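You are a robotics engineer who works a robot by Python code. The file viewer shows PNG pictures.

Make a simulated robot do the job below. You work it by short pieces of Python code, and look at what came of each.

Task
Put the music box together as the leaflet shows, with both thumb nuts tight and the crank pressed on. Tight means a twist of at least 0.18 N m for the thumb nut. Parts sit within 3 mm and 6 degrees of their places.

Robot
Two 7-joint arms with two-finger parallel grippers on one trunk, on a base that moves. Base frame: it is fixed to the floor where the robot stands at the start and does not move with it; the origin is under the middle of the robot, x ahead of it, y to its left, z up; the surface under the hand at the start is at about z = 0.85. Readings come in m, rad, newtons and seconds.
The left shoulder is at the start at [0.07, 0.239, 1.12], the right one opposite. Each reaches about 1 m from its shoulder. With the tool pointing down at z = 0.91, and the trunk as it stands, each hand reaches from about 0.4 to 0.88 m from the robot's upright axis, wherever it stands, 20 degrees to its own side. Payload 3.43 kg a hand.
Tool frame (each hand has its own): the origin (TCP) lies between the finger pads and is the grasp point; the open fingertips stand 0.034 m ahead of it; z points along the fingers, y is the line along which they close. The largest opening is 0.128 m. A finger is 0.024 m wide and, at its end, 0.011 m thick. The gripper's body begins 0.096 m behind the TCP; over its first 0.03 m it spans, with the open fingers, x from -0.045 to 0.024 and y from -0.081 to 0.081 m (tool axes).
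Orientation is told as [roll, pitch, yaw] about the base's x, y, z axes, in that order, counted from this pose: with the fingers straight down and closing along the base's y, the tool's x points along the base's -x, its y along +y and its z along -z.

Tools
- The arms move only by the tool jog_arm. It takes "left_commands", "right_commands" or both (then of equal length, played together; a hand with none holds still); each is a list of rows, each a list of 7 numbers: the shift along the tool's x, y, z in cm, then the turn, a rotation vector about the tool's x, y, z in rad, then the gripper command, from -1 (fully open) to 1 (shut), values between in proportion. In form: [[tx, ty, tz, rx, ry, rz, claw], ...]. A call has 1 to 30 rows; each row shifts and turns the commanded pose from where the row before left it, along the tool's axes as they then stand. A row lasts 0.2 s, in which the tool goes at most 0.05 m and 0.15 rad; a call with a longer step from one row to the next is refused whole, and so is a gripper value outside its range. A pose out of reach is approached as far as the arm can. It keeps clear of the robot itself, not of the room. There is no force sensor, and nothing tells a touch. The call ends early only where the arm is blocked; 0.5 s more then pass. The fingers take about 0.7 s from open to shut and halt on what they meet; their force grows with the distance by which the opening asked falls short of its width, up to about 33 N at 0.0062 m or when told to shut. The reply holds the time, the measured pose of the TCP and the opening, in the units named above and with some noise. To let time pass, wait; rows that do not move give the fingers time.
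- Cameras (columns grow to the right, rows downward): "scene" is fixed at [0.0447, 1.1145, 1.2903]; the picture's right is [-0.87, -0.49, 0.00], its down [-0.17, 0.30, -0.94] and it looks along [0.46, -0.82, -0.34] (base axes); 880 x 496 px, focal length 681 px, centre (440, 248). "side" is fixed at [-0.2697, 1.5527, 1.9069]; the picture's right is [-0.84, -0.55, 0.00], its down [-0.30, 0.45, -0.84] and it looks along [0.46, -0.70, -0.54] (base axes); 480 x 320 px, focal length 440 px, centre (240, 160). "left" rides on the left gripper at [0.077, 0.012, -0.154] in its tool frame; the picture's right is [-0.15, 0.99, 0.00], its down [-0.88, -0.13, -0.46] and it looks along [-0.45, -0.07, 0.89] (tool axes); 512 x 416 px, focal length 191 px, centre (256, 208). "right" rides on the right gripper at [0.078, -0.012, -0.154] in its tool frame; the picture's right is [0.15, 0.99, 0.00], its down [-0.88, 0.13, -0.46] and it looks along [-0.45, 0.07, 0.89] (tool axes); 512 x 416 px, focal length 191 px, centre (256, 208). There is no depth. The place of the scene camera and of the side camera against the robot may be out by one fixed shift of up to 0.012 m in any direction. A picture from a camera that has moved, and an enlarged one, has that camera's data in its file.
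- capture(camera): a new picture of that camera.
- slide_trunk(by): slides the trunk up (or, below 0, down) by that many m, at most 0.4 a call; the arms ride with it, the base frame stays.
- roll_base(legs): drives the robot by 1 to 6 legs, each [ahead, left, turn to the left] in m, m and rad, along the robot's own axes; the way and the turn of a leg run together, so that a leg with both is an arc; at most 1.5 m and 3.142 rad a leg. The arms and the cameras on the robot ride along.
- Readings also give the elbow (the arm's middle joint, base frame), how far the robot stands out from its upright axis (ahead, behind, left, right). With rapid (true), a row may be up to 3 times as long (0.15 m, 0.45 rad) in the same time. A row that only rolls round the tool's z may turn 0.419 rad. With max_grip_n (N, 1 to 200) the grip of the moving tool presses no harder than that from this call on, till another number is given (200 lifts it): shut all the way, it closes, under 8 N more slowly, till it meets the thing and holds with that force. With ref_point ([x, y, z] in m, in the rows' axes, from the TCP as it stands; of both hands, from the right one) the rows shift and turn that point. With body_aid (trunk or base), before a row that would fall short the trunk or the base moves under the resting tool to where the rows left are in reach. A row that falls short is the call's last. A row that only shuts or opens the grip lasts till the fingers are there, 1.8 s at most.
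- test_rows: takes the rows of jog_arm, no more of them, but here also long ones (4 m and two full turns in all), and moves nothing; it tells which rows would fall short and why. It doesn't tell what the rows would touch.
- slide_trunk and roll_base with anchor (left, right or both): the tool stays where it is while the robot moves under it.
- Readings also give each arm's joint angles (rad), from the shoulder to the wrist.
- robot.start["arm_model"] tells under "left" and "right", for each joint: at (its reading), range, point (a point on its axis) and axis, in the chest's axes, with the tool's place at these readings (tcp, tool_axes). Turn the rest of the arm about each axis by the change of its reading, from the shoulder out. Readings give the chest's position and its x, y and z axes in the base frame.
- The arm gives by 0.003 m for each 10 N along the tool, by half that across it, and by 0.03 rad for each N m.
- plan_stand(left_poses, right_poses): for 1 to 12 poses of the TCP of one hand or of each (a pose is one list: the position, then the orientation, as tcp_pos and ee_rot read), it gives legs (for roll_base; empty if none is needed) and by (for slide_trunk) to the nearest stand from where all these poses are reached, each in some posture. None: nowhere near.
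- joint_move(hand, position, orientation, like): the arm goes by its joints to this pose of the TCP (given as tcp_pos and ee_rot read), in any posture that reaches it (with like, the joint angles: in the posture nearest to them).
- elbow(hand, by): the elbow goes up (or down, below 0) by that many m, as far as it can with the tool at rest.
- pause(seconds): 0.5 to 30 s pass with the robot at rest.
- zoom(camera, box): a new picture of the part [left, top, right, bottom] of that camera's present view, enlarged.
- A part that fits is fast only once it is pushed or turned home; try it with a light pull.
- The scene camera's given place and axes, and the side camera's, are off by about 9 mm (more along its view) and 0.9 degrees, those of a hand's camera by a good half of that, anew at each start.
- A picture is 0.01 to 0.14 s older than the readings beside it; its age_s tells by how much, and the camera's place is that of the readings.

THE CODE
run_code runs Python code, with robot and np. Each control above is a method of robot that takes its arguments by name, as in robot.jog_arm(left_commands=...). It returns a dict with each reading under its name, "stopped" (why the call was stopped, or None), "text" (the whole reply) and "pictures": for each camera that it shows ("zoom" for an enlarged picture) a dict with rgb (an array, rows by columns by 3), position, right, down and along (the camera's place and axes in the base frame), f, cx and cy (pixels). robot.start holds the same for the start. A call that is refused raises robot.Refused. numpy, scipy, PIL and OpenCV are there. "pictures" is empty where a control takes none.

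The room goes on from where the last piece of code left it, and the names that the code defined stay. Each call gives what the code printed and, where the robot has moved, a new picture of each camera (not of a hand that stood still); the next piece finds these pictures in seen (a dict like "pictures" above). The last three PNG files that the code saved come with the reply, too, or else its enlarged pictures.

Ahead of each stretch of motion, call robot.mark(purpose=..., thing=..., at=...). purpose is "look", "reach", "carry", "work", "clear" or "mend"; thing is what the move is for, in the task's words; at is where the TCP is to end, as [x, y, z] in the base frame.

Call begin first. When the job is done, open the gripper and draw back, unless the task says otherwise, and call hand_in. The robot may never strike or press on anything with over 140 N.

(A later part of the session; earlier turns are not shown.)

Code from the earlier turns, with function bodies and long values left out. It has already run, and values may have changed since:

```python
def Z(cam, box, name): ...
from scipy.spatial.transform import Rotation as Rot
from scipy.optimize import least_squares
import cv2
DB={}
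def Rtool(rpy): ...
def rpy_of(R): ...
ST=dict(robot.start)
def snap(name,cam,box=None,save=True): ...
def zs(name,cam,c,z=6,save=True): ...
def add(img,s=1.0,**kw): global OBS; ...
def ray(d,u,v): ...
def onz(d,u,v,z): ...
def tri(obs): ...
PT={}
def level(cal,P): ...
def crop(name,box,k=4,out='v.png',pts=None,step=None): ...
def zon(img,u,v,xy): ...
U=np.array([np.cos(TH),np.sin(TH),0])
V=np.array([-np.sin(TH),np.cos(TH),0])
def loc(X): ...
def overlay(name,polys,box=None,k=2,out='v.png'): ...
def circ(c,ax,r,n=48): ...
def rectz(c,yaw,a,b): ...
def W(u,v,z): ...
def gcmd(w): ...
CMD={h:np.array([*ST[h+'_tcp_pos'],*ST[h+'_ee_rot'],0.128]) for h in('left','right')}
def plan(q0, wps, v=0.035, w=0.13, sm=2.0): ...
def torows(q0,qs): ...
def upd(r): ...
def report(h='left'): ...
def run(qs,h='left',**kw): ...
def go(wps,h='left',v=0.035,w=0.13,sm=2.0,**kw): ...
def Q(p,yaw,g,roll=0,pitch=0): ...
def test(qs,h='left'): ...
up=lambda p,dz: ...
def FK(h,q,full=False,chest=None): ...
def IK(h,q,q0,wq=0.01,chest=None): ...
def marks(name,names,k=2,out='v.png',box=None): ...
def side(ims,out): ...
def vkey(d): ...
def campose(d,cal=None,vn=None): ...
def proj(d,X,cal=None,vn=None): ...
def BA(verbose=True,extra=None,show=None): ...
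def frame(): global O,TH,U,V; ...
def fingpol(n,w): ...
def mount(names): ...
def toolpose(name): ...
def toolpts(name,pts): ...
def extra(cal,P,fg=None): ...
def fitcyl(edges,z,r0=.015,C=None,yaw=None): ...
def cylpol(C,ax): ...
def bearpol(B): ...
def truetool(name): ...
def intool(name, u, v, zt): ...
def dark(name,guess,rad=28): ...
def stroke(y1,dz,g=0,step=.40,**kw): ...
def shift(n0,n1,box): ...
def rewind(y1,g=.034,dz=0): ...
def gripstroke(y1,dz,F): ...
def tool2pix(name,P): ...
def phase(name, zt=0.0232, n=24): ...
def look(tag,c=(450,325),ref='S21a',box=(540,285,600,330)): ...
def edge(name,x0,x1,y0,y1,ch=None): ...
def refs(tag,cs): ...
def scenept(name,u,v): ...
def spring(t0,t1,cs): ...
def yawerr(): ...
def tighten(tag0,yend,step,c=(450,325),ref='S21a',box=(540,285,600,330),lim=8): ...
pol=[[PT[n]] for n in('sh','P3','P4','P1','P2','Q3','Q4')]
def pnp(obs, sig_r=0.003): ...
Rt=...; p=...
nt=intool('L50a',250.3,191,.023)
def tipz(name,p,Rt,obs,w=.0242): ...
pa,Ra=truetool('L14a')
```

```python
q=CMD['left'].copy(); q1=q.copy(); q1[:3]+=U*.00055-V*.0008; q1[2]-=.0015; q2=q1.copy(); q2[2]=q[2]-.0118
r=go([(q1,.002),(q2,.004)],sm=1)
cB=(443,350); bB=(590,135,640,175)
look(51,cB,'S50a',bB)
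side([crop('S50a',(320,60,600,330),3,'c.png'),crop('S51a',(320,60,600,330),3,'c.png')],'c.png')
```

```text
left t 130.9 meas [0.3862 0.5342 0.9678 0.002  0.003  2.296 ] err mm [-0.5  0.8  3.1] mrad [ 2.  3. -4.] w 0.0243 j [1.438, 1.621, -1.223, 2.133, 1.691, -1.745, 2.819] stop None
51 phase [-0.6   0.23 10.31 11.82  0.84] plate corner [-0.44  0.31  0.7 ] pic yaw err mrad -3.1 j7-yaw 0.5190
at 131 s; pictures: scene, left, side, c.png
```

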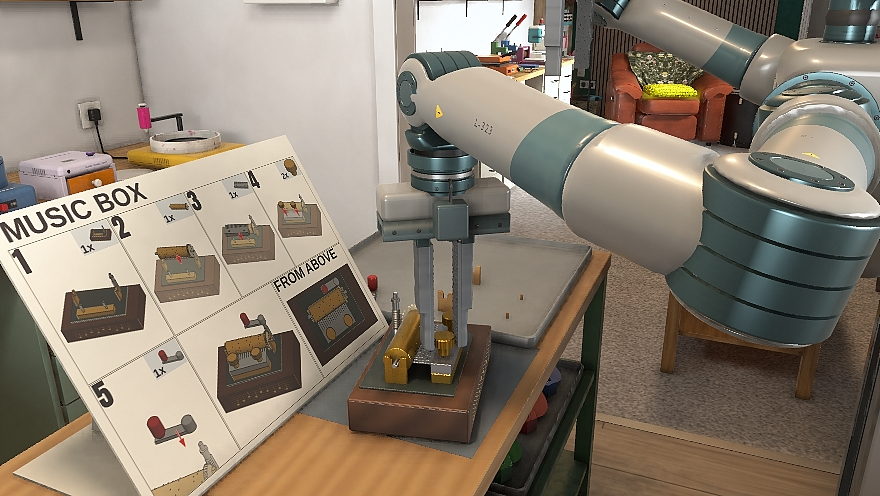

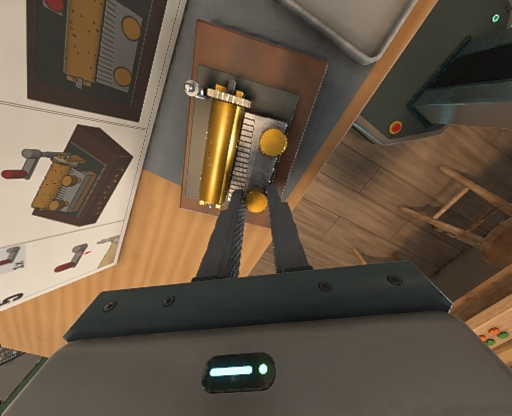

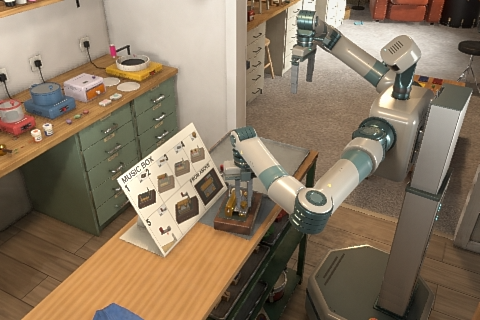

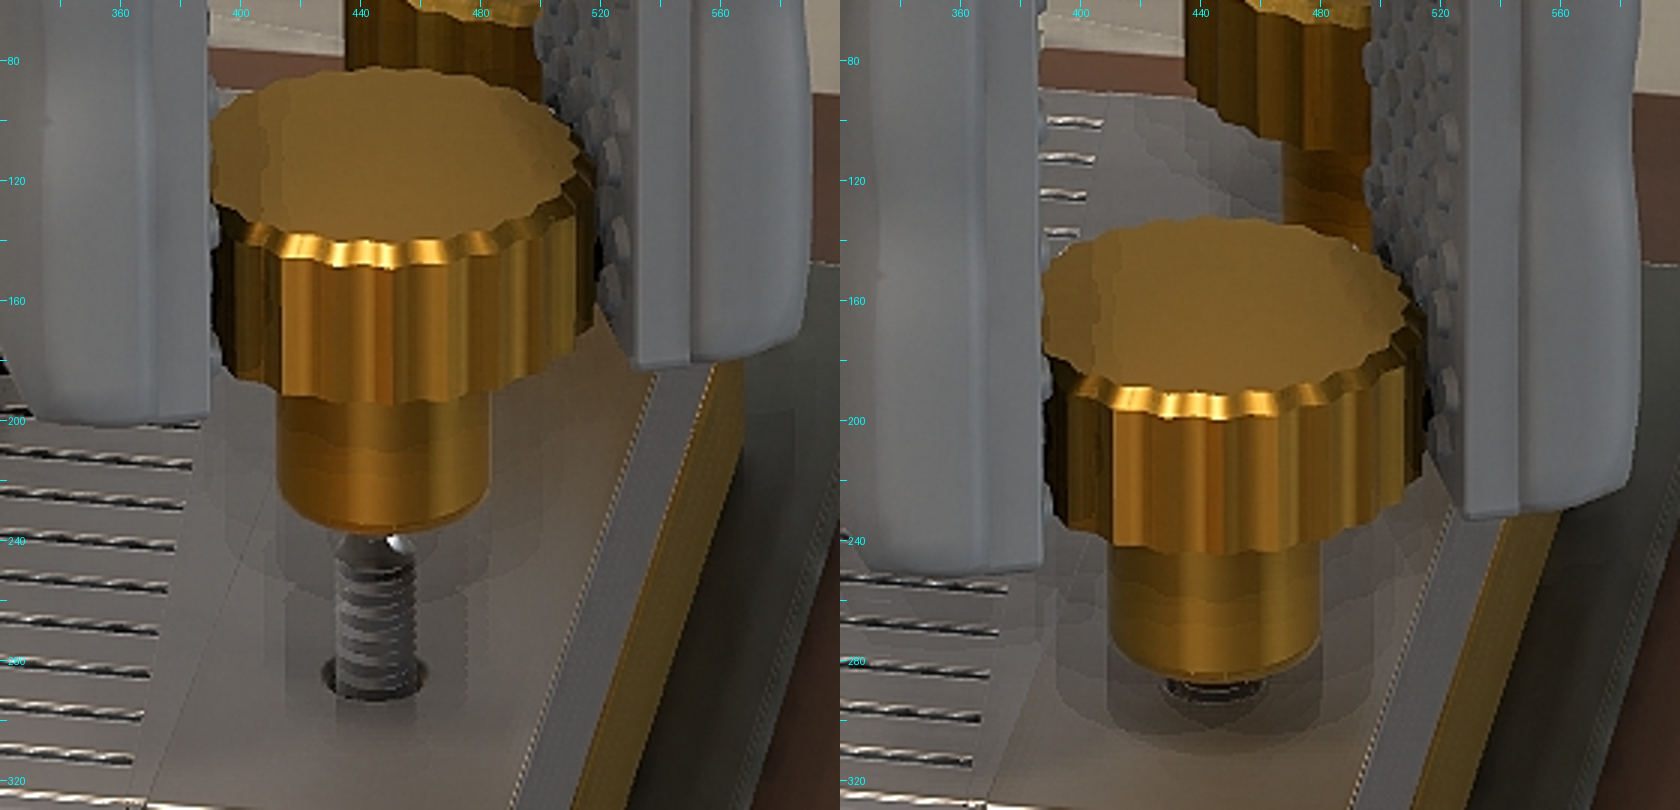

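```python
robot.mark(purpose='work',thing='thumb nut',at=[float(CMD['left'][0]),float(CMD['left'][1]),.961])
ecc=np.array([-.0006,.0002,0]); q=CMD['left'].copy(); ctr=q[:3]+Rtool(q[3:6])@ecc
qs=stroke(-3.44,-.0007)
for a in qs: a[:2]=(ctr-Rtool(a[3:6])@ecc)[:2]
try: r=run(qs)
except robot.Refused as e: print('refused',e); r=run(stroke(-3.44,-.0007))
bB=(440,340,520,420)
look(52,cB,'S50a',bB)
q=CMD['left'].copy(); q[6]=.034; qs=stroke(2.30,0,g=.034); s=np.linspace(0,1,len(qs))[:,None]; qs[:,:2]=q[:2]+(ctr[:2]-q[:2])*s
r=run(np.vstack([[q],qs]))
look(53,cB,'S50a',bB)
for n in('S51a','S52a','S53a'): print(n,edge(n,436,454,235,265,1))
side([crop('S52a',(320,100,600,330),3,'c.png'),crop('S53a',(320,100,600,330),3,'c.png')],'c.png')
```

```text
left t 134.7 meas [0.3872 0.5338 0.9666 0.004  0.006  2.847 ] err mm [0.4 0.1 2.6] mrad [4.  6.  3.8] w 0.0243 j [1.222, 1.628, -1.009, 2.131, 1.702, -1.733, -2.918] stop None
52 phase [-0.09  0.33 10.15 12.74  0.81] plate corner [4.84 1.   0.87] pic yaw err mrad 4.5 j7-yaw 0.5220
left t 139.0 meas [0.3862 0.5329 0.965  0.004  0.     2.296 ] err mm [ 0.1 -0.8  1. ] mrad [ 4.  0. -4.] w 0.0341 j [1.018, 1.63, -0.806, 2.126, 1.712, -1.735, 2.817] stop None
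53 phase [ 0.19  0.33  9.29 12.59  0.78] plate corner [-5.7   0.02  0.88] pic yaw err mrad -1.3 j7-yaw 0.5170
S51a 260.6241134751773
S52a 248.86530172413794
S53a 263.88273615635177
at 139 s; pictures: scene, left, side, c.png
```

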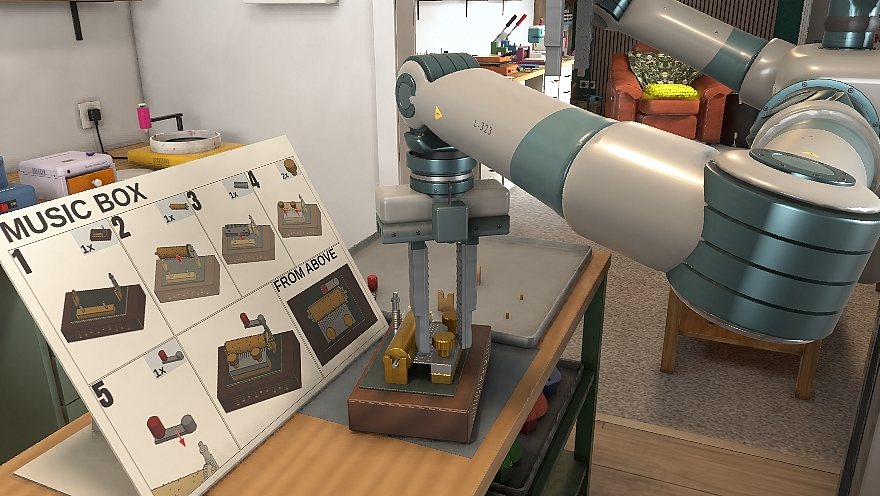

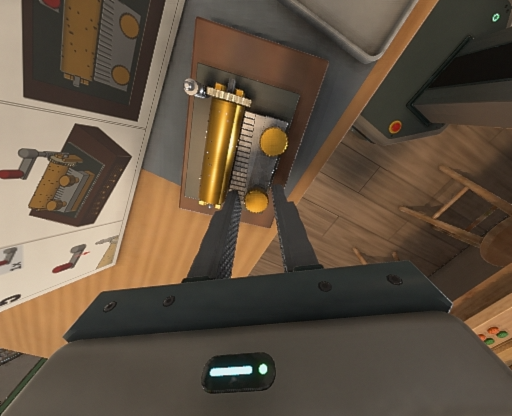

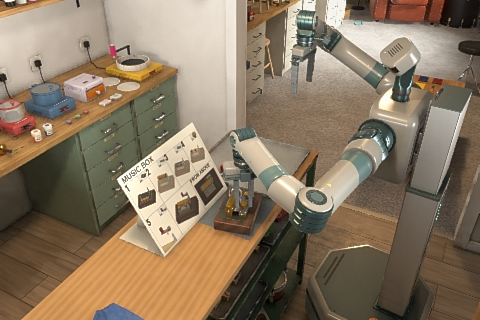

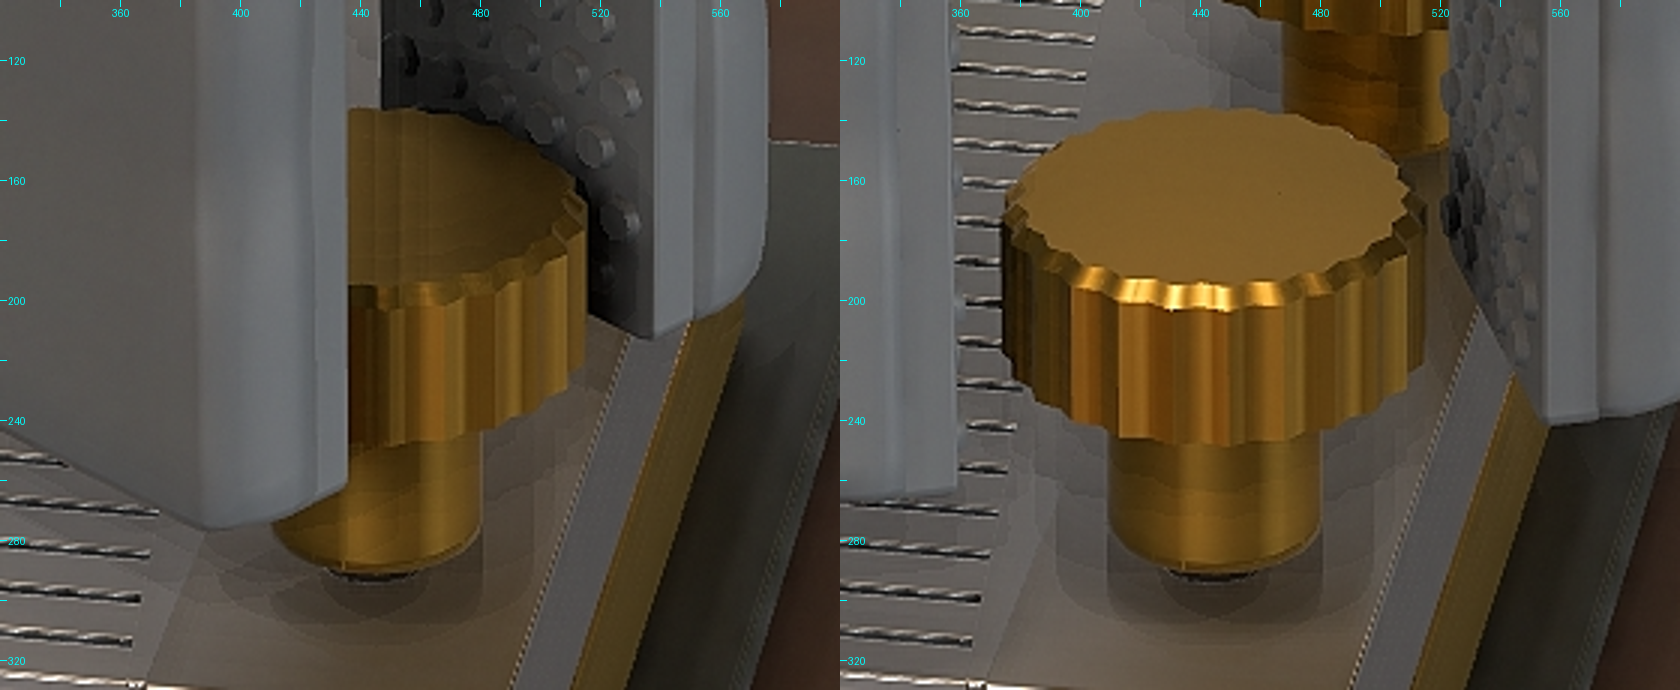

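```python
print(zon('S53a',445,165,PT['sB']), zon('S17a',458.5,172,PT['sA']), zon('S47a',458,185.5,PT['sA']))
def shift(n0,n1,box):
    def gm(n):
        g=np.log(DB[n]['rgb'].astype(np.float32).mean(2)+10); g=cv2.GaussianBlur(g,(0,0),1.0); return np.hypot(cv2.Sobel(g,cv2.CV_32F,1,0),cv2.Sobel(g,cv2.CV_32F,0,1))
    a,b=gm(n0),gm(n1); x0,y0,x1,y1=box; m=30; T=a[y0:y1,x0:x1]; X0,Y0=max(x0-m,0),max(y0-m,0); I=b[Y0:y1+m,X0:x1+m]
    R_=cv2.matchTemplate(I,T,cv2.TM_CCOEFF_NORMED); j,i=np.unravel_index(R_.argmax(),R_.shape)
    def pk(v): return 0.5*(v[0]-v[2])/(v[0]-2*v[1]+v[2]) if len(v)==3 else 0
    return np.round([X0+i+pk(R_[j,i-1:i+2])-x0,Y0+j+pk(R_[j-1:j+2,i])-y0,R_.max()],2)
bB=(350,380,520,465); print(shift('S50a','S52a',bB),shift('S50a','S53a',bB))
def rewind2(y1,dxy=(0,0)):
    q=CMD['left'].copy(); q[6]=.034; qs=stroke(y1,0,g=.034); s=np.linspace(0,1,len(qs))[:,None]; qs[:,:2]+=np.array(dxy)*s
    return run(np.vstack([[q],qs]))
k=53
for i in range(2):
    r=gripstroke(-3.44,-.0007,16)
    if r['stopped']: break
    r=rewind2(2.30); k+=1; look(k,cB,'S50a',bB)
    if r['stopped'] or np.hypot(*shift('S50a','S%da'%k,bB)[:2])>4: break
side([crop('S54a',(320,100,600,330),3,'c.png'),crop('S%da'%k,(320,100,600,330),3,'c.png')],'c.png')
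```

```text
[0.3861 0.534  0.9418] [0.4053 0.4769 0.9423] [0.4054 0.477  0.9394]
[-0.17  0.61  0.85] [-0.16  0.53  0.85]
left t 143.4 meas [ 0.3857  0.5335  0.9644 -0.004   0.001   2.84  ] err mm [-0.4 -0.2  1.1] mrad [-4.   1.  -3.2] w 0.0245 j [0.923, 1.637, -0.712, 2.135, 1.712, -1.728, -2.918] stop None
left t 148.7 meas [0.386  0.5337 0.9656 0.001  0.     2.302 ] err mm [-0.1  0.   2.3] mrad [1. 0. 2.] w 0.0342 j [0.752, 1.653, -0.548, 2.128, 1.73, -1.712, 2.817] stop None
54 phase [ 0.65 -0.14  8.08 12.56  0.77] plate corner [-0.17  0.51  0.85] pic yaw err mrad 1.2 j7-yaw 0.5170
left t 153.1 meas [ 0.3854  0.5335  0.9638 -0.001  -0.002   2.84  ] err mm [-0.7 -0.2  1.2] mrad [-1.  -2.  -3.2] w 0.0241 j [0.787, 1.648, -0.578, 2.128, 1.726, -1.721, -2.923] stop None
left t 157.4 meas [ 0.386   0.5318  0.9648  0.     -0.003   2.297 ] err mm [-0.1 -1.9  2.2] mrad [ 0. -3. -3.] w 0.0342 j [0.635, 1.665, -0.435, 2.126, 1.738, -1.703, 2.817] stop None
55 phase [ 0.28 -0.22  6.32 12.53  0.78] plate corner [-0.18  0.55  0.85] pic yaw err mrad -0.4 j7-yaw 0.5170
at 157 s; pictures: scene, side, c.png
```

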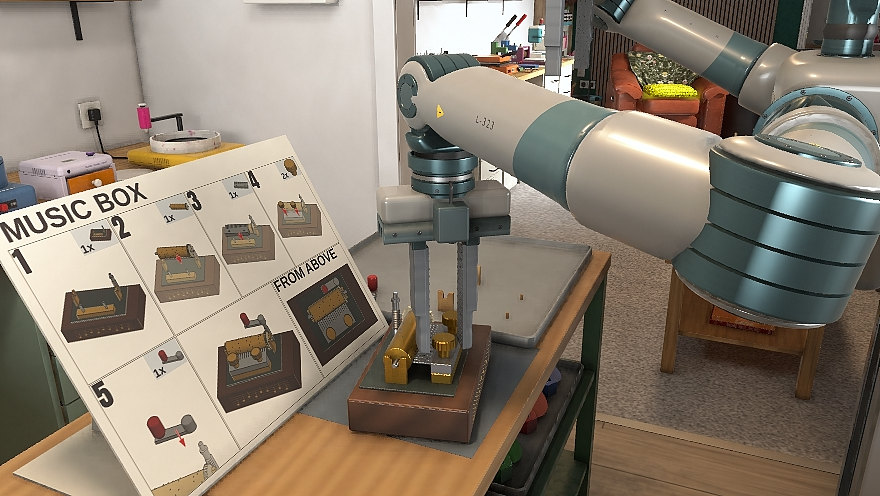

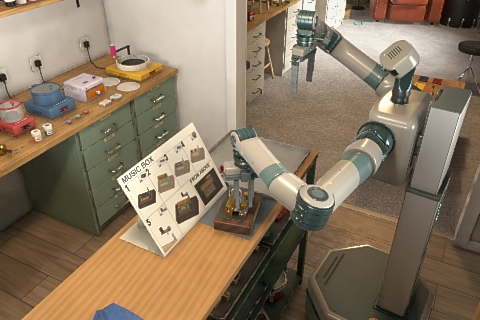

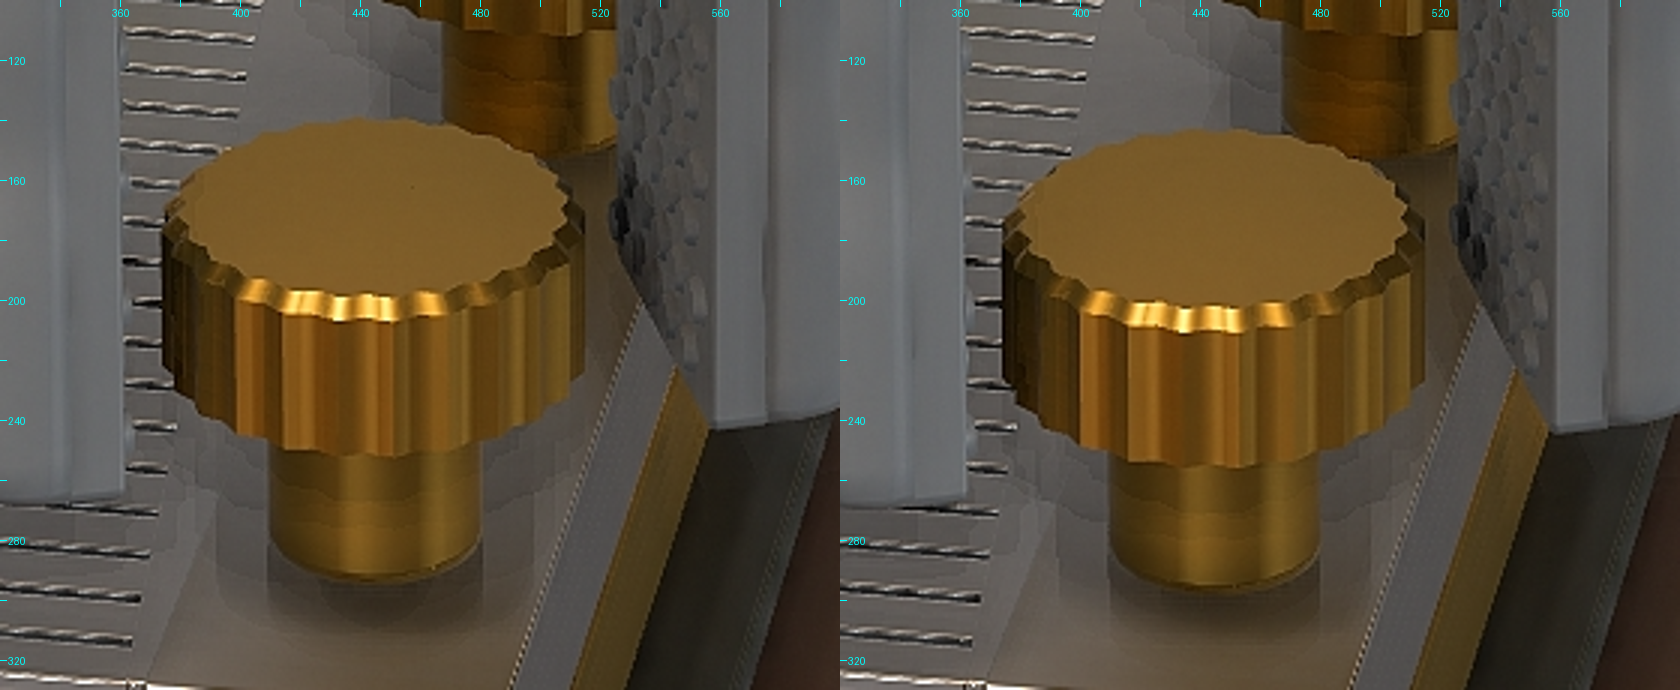

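```python
r=gripstroke(-3.44,-.0007,16); look(56,cB,'S50a',bB); print(yawerr())
print(edge('S56a',440,460,245,266,1))
side([crop('S55a',(320,100,600,330),3,'c.png'),crop('S56a',(320,100,600,330),3,'c.png')],'c.png')
```

```text
left t 161.8 meas [ 0.386   0.5323  0.9646 -0.001   0.005   2.839 ] err mm [-0.1 -1.4  2.7] mrad [-1.   5.  -4.2] w 0.0237 j [0.686, 1.669, -0.487, 2.129, 1.738, -1.693, -2.93] stop None
56 phase [ 0.45  0.31  5.61 12.74  0.81] plate corner [-0.2   0.63  0.85] pic yaw err mrad -5.1 j7-yaw 0.5100
(np.float64(-4.185307179586317), np.float64(-4.353885864613716))
258.96033402922757
at 162 s; pictures: scene, left, side, c.png
```

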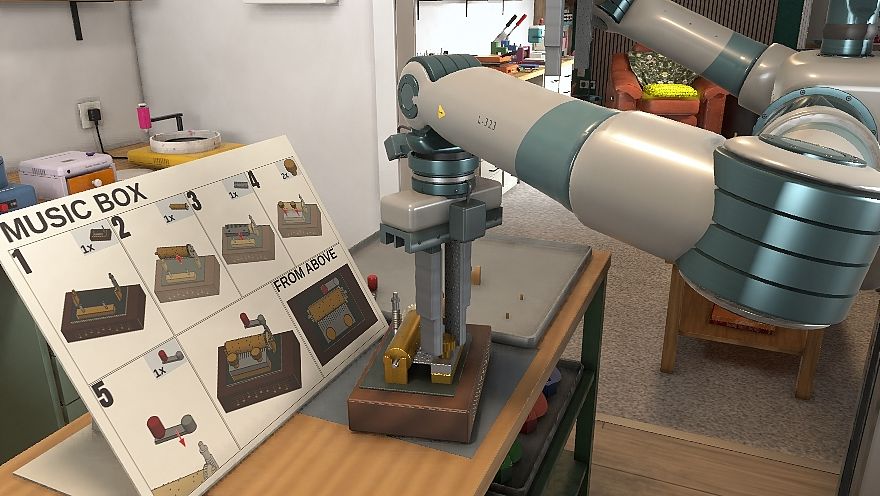

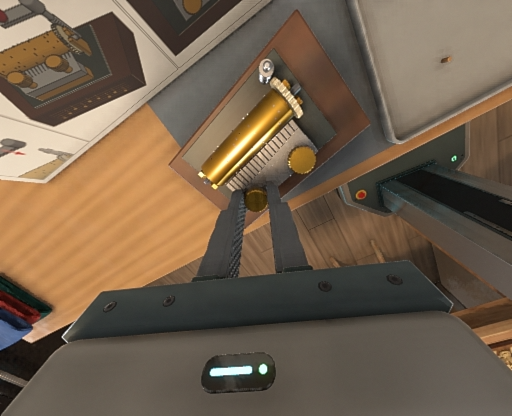

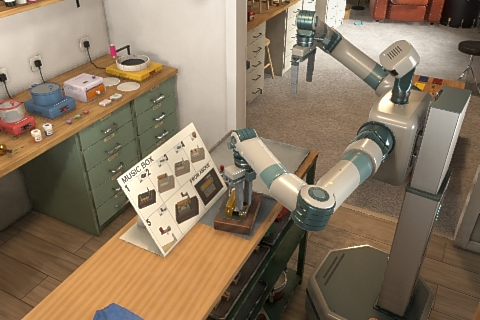

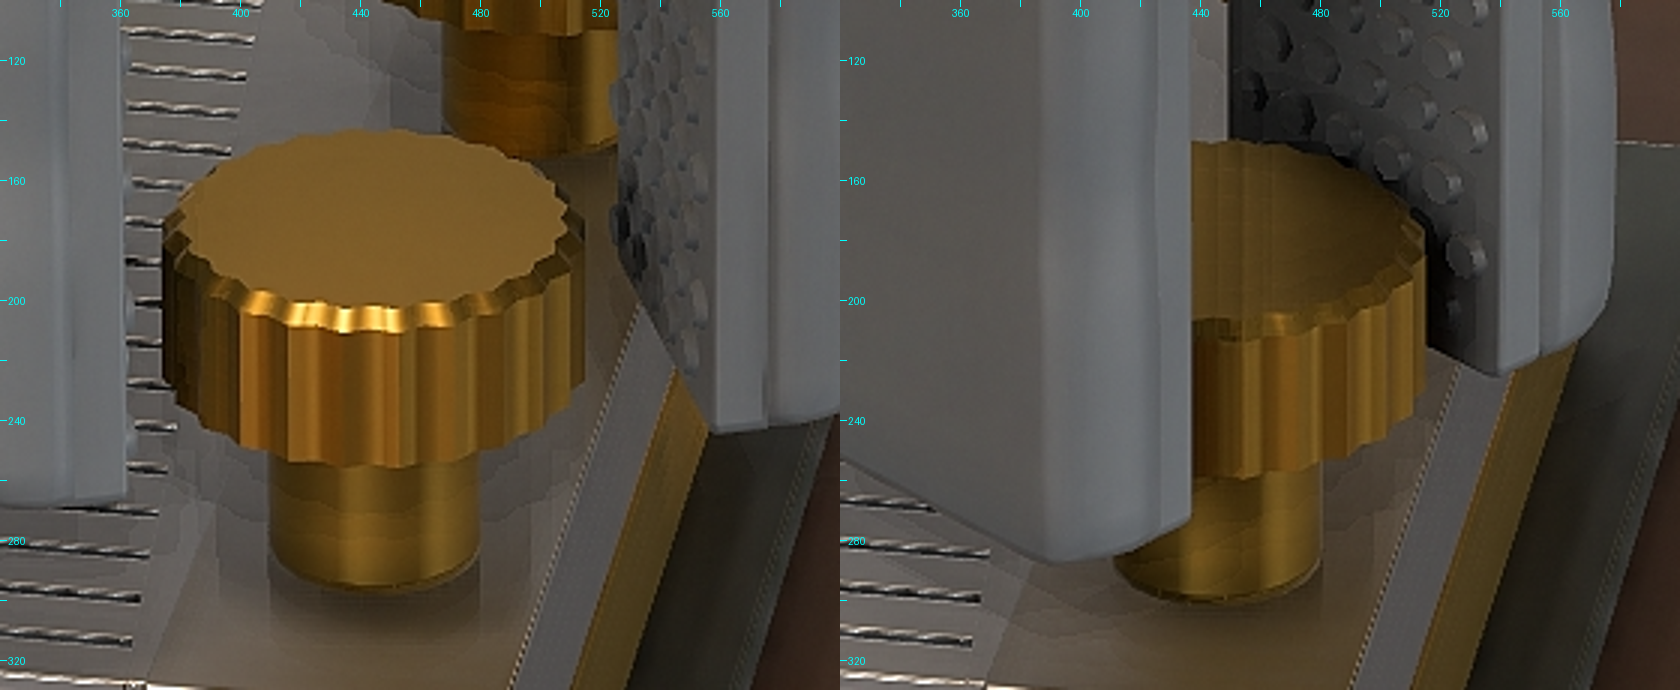

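```python
r=rewind2(2.30); look(57,cB,'S50a',bB)
r=gripstroke(2.30-1.70,-.0003,24); look(58,cB,'S50a',bB); print(yawerr())
k=58; dp=(phase('L58a')[2]-phase('L57a')[2]+7.5)%15-7.5; print('slip',dp)
if abs(dp)<1.5: k=tighten(58,-3.44,.916,cB,'S50a',bB,lim=11)
crop('S%da'%k,(320,100,600,330),3,'c.png')
```

```text
left t 166.1 meas [ 0.386   0.5339  0.965   0.002  -0.003   2.3   ] err mm [-0.1  0.2  3.1] mrad [ 2. -3.  0.] w 0.034 j [0.611, 1.669, -0.414, 2.121, 1.744, -1.7, 2.813] stop None
57 phase [ 1.32  0.8   5.29 12.47  0.79] plate corner [-0.19  0.56  0.85] pic yaw err mrad -0.5 j7-yaw 0.5130
left t 168.5 meas [ 0.3859  0.5335  0.9648  0.001  -0.006   0.599 ] err mm [-0.2 -0.2  3.2] mrad [ 1. -6. -1.] w 0.0237 j [0.632, 1.674, -0.438, 2.128, 1.74, -1.689, 1.112] stop None
58 phase [ 0.56  0.17  4.83 12.    1.04] plate corner [-0.3   0.64  0.85] pic yaw err mrad -2.1 j7-yaw 0.5120
(np.float64(-0.9999999999998899), np.float64(-2.481945567130772))
slip -0.45999999999999996
left t 170.3 meas [ 0.3857  0.5334  0.9647 -0.003   0.     -0.313 ] err mm [-0.4 -0.3  3.1] mrad [-3.  0.  3.] w 0.0235 j [0.644, 1.669, -0.445, 2.122, 1.744, -1.698, 0.199] stop None
59 phase [ 0.46  0.21  2.36 11.77  0.86] plate corner [-0.31  0.71  0.86] pic yaw err mrad 3.8 j7-yaw 0.5150
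   slip -2.47 deg, lag 3.3 mrad
at 170 s; pictures: scene, left, side, c.png
```

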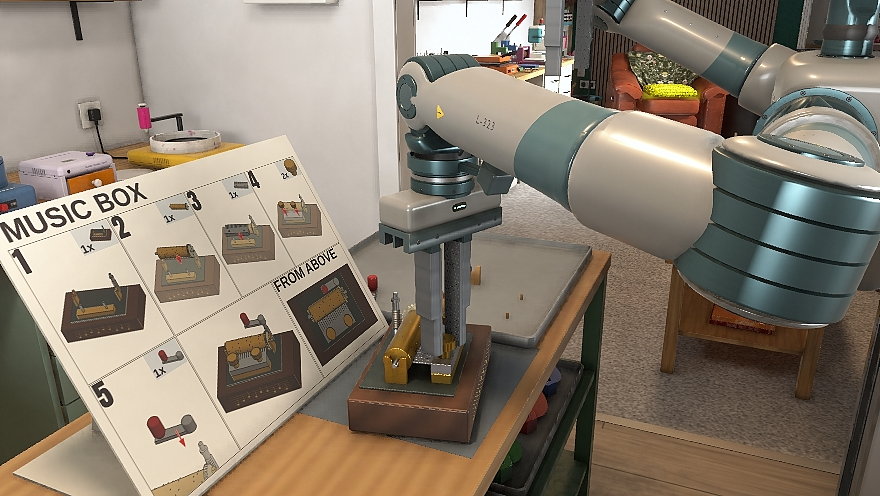

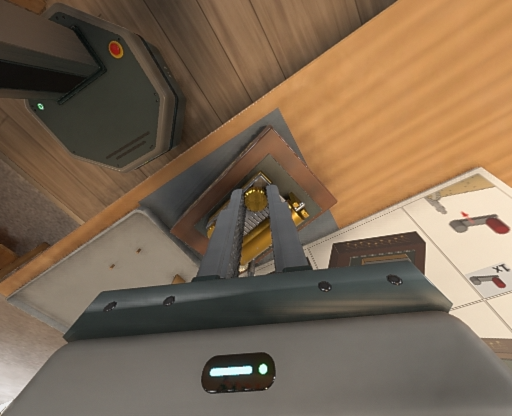

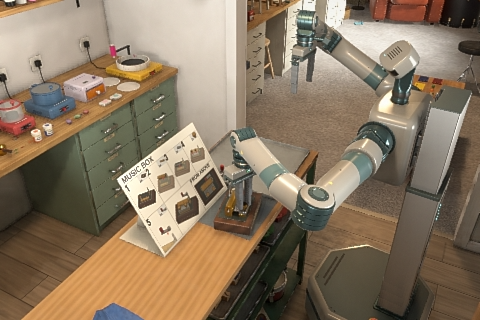

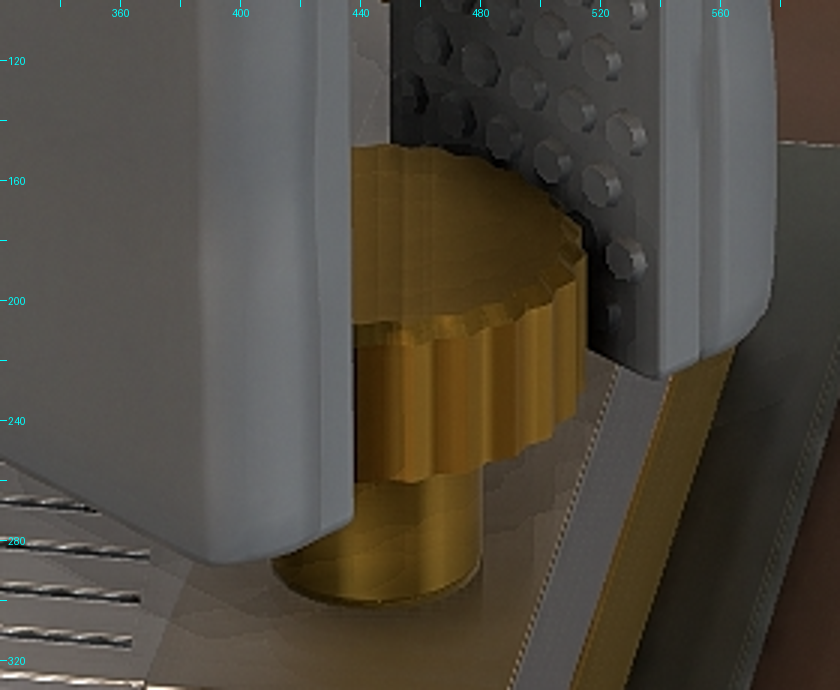

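```python
def fullstep(k,step):
    r=run(stroke(CMD['left'][5]-step,0,step=.15),max_grip_n=200); look(k,cB,'S50a',bB)
    sl=(phase('L%da'%(k-1))[2]-phase('L%da'%k)[2]+1.5)%15-1.5; print('   slip %.1f of %.1f deg'%(sl,np.degrees(step)),'lag',yawerr()); return sl
sl=fullstep(60,.22)
crop('S60a',(320,100,600,330),2,'c.png')
```

```text
left t 171.3 meas [ 0.3857  0.5334  0.9647 -0.005   0.001  -0.532 ] err mm [-0.4 -0.3  3.1] mrad [-5.  1.  4.] w 0.0237 j [0.646, 1.669, -0.447, 2.122, 1.744, -1.698, -0.021] stop None
60 phase [ 0.43  0.21  2.23 11.76  0.85] plate corner [-0.31  0.7   0.87] pic yaw err mrad 3.2 j7-yaw 0.5150
   slip 0.1 of 12.6 deg lag (np.float64(4.0000000000000036), np.float64(3.656278548112901))
at 171 s; pictures: scene, left, side, c.png
```

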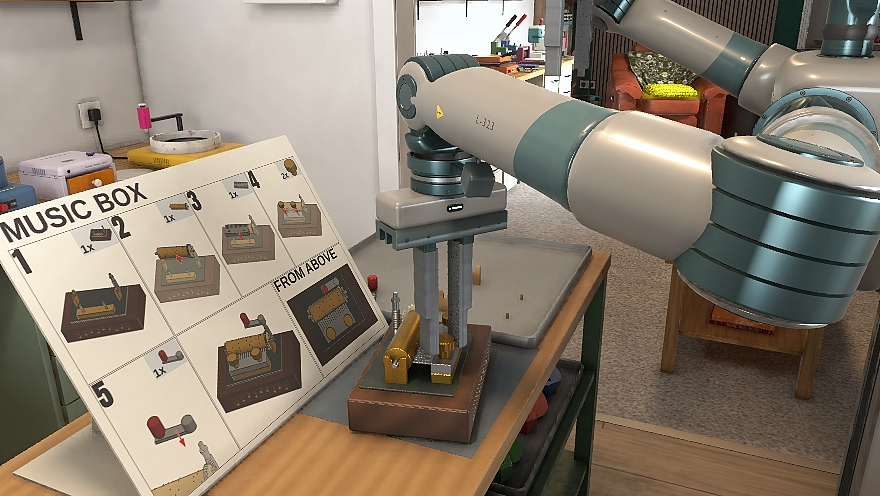

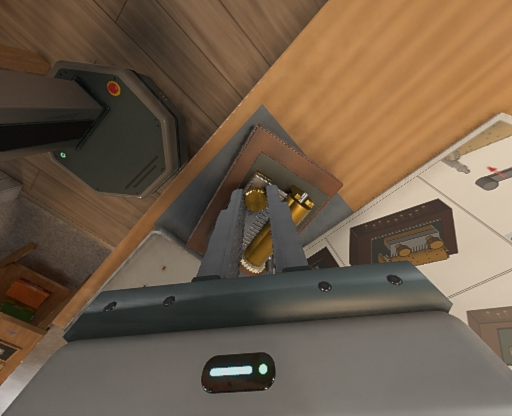

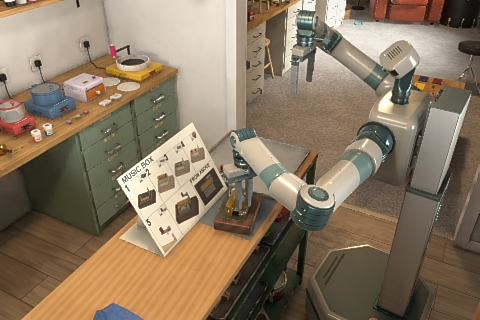

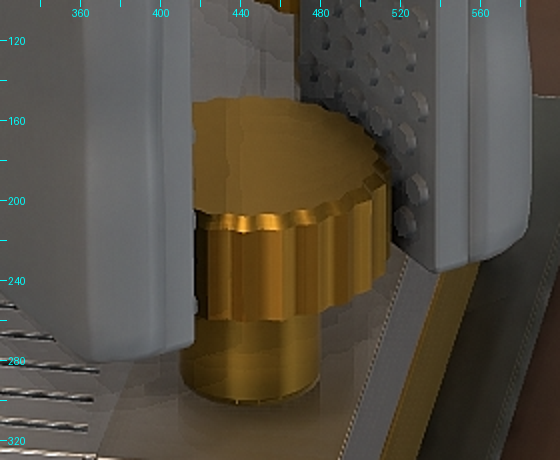

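```python
k=60
while CMD['left'][5]>-3.0:
    k+=1; sl=fullstep(k,.40)
    if sl>2 or np.mean(yawerr())>10 or np.hypot(*shift('S50a','S%da'%k,bB)[:2])>2.5 or ST['stopped']: break
crop('S%da'%k,(320,100,600,330),2,'c.png')
```

```text
left t 173.0 meas [ 0.3855  0.5335  0.9647  0.      0.     -0.934 ] err mm [-0.6 -0.2  3.1] mrad [0. 0. 2.] w 0.0235 j [0.651, 1.67, -0.452, 2.124, 1.742, -1.695, -0.422] stop None
61 phase [ 0.25  0.25  1.06 11.77  0.85] plate corner [-0.32  0.69  0.86] pic yaw err mrad 2.9 j7-yaw 0.5140
   slip 1.2 of 22.9 deg lag (np.float64(2.000000000000224), np.float64(2.0430201290499994))
left t 174.3 meas [ 0.3856  0.5336  0.9647 -0.003  -0.004  -1.333 ] err mm [-0.5 -0.1  3.1] mrad [-3. -4.  3.] w 0.0235 j [0.654, 1.67, -0.457, 2.122, 1.744, -1.695, -0.822] stop None
62 phase [ 0.72  0.28  0.7  12.67  0.79] plate corner [-0.33  0.73  0.87] pic yaw err mrad 2.6 j7-yaw 0.5140
   slip 0.4 of 22.9 deg lag (np.float64(3.0000000000001137), np.float64(4.045064263613618))
left t 175.5 meas [ 0.3857  0.5337  0.9646  0.     -0.005  -1.727 ] err mm [-0.4  0.   3. ] mrad [ 0. -5.  9.] w 0.0235 j [0.66, 1.669, -0.459, 2.122, 1.745, -1.7, -1.215] stop None
63 phase [ 0.65  0.29  0.27 12.67  0.8 ] plate corner [-0.31  0.74  0.88] pic yaw err mrad 10.6 j7-yaw 0.5210
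   slip 0.4 of 22.9 deg lag (np.float64(9.000000000000341), np.float64(10.45979380589257))
left t 176.9 meas [ 0.3857  0.5336  0.9647  0.     -0.003  -2.129 ] err mm [-0.4 -0.1  3.1] mrad [ 0. -3.  7.] w 0.0235 j [0.663, 1.669, -0.463, 2.124, 1.744, -1.7, -1.618] stop None
64 phase [ 0.74  0.29 14.41 12.71  0.82] plate corner [-0.34  0.73  0.88] pic yaw err mrad 6.5 j7-yaw 0.5180
   slip 0.9 of 22.9 deg lag (np.float64(7.000000000000117), np.float64(5.9472167708056745))
left t 178.2 meas [ 0.3857  0.5335  0.9647  0.001  -0.006  -2.531 ] err mm [-0.4 -0.2  3.1] mrad [ 1. -6.  5.] w 0.0235 j [0.668, 1.665, -0.466, 2.121, 1.744, -1.703, -2.019] stop None
65 phase [ 0.84  0.29 13.6  12.71  0.78] plate corner [-0.37  0.75  0.89] pic yaw err mrad 6.9 j7-yaw 0.5170
   slip 0.8 of 22.9 deg lag (np.float64(4.999999999999893), np.float64(5.829324385638213))
left t 179.4 meas [ 0.3858  0.5335  0.9646  0.004  -0.003  -2.922 ] err mm [-0.3 -0.2  3. ] mrad [ 4. -3. 14.] w 0.0235 j [0.672, 1.665, -0.471, 2.121, 1.744, -1.703, -2.412] stop None
66 phase [ 0.98  0.32 12.55 12.5   0.74] plate corner [-0.44  0.78  0.88] pic yaw err mrad 13.9 j7-yaw 0.5240
   slip 1.0 of 22.9 deg lag (np.float64(13.99999999999979), np.float64(13.099522013633624))
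at 179 s; pictures: scene, left, side, c.png
```

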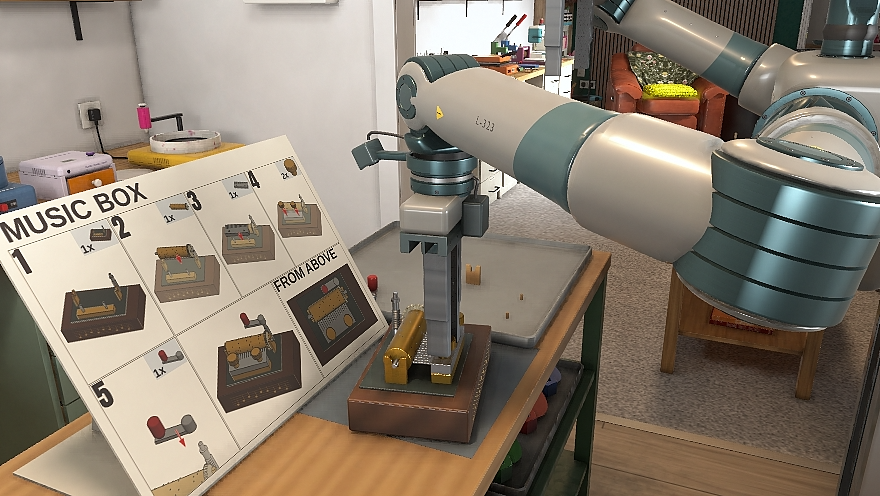

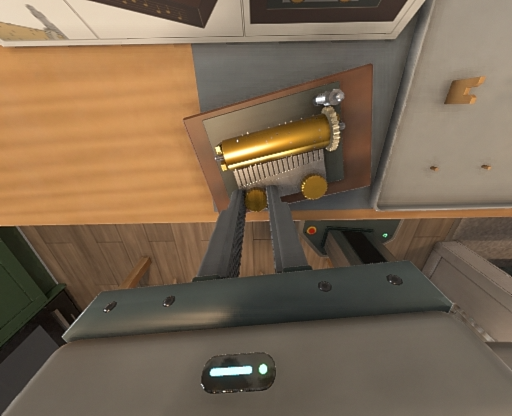

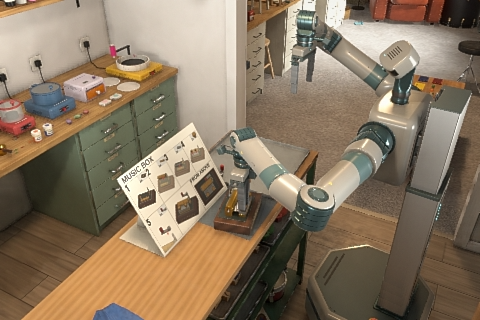

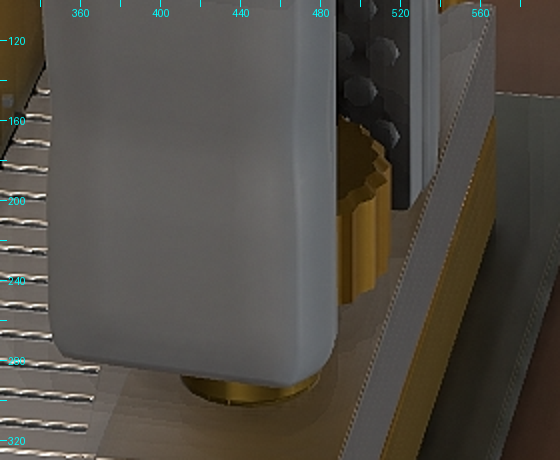

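```python
cs=[(320,120),(460,95),(200,140),(150,25),(290,25)]
refs('a',cs); j0=np.array(ST['left_joint angles'])
q=CMD['left'].copy(); q[6]=.034
robot.mark(purpose='clear',thing='thumb nut',at=[float(q[0]),float(q[1]),1.0])
r=run([q]); refs('b',cs); print(np.array(ST['left_joint angles'])-j0)
x=spring('a','b',cs); look(67,cB,'S50a',bB); print(yawerr(),'torque ~',x[5]/30)
zs('S67b','scene',(385,290))
```

```text
left t 180.0 meas [ 0.386   0.5342  0.9654  0.005  -0.003  -2.936 ] err mm [-0.1  0.5  3.8] mrad [ 5. -3.  0.] w 0.0346 j [0.674, 1.662, -0.468, 2.117, 1.744, -1.709, -2.426] stop None
[ 0.002 -0.003  0.003 -0.004  0.    -0.006 -0.014]
tool moved [ 0.43 -0.54 -0.85] mm; turned [-0.48 -1.52 13.65] mrad (z = clockwise); med res 0.14 n 107
67 phase [ 0.99  0.93 11.87 12.44  0.73] plate corner [-0.49  0.83  0.86] pic yaw err mrad -0.1 j7-yaw 0.5100
(np.float64(0.0), np.float64(0.999610951736507)) torque ~ 0.45487130913774726
at 180 s; pictures: scene, left, side, S67b.png
```

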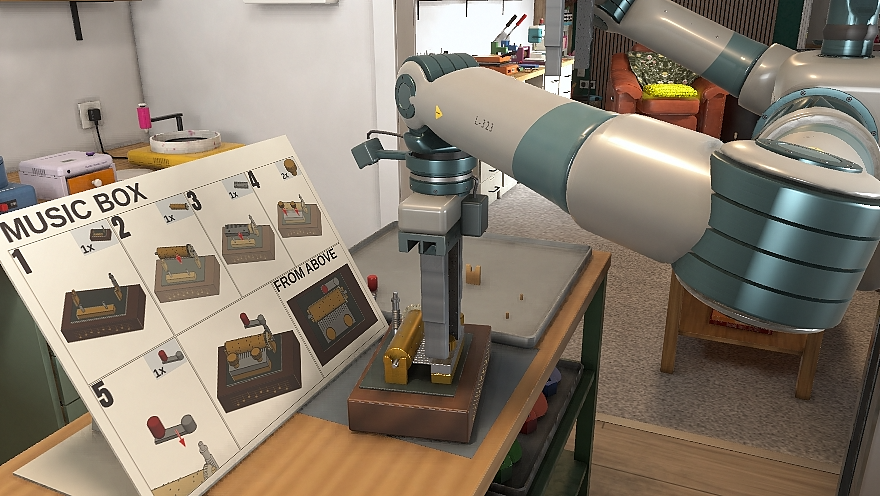

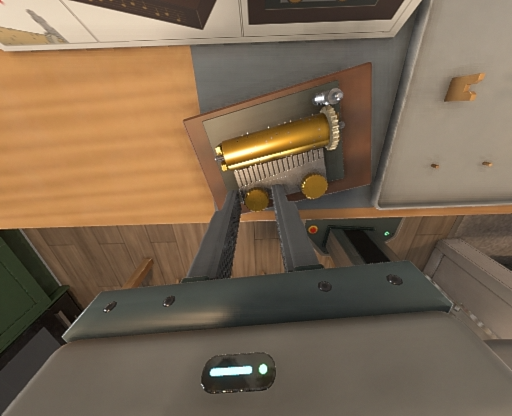

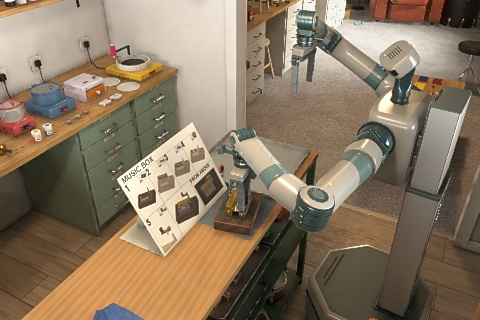

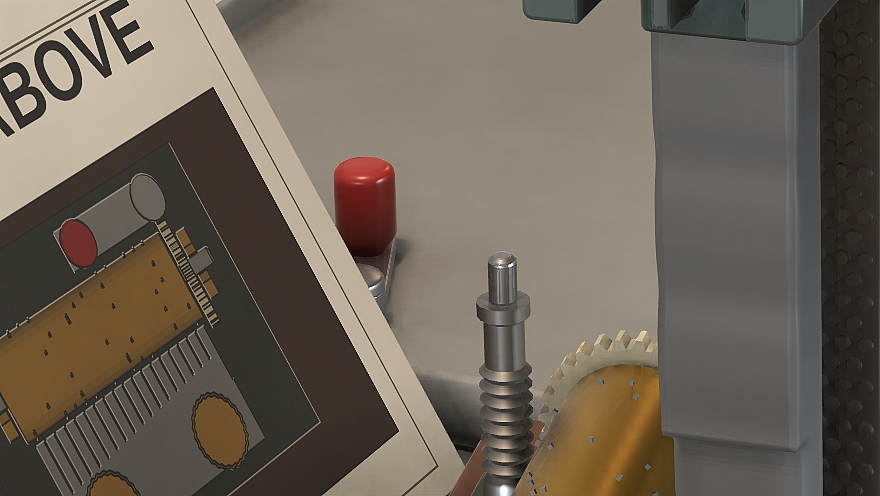

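```python
zs('St','scene',(286,140),save=False); zs('Dt','side',(196,128),save=False); zs('Sb','scene',(385,325),save=False); zs('Lb','left',(405,35),save=False)
side([crop('St',(380,160,520,300),3,'a.png'),crop('Dt',(170,80,300,200),3,'a.png'),crop('Sb',(400,200,520,320),3,'a.png')],'b.png'); crop('Lb',(0,0,512,416),2,'a.png')
```

```text
at 180 s; pictures: b.png, a.png
```

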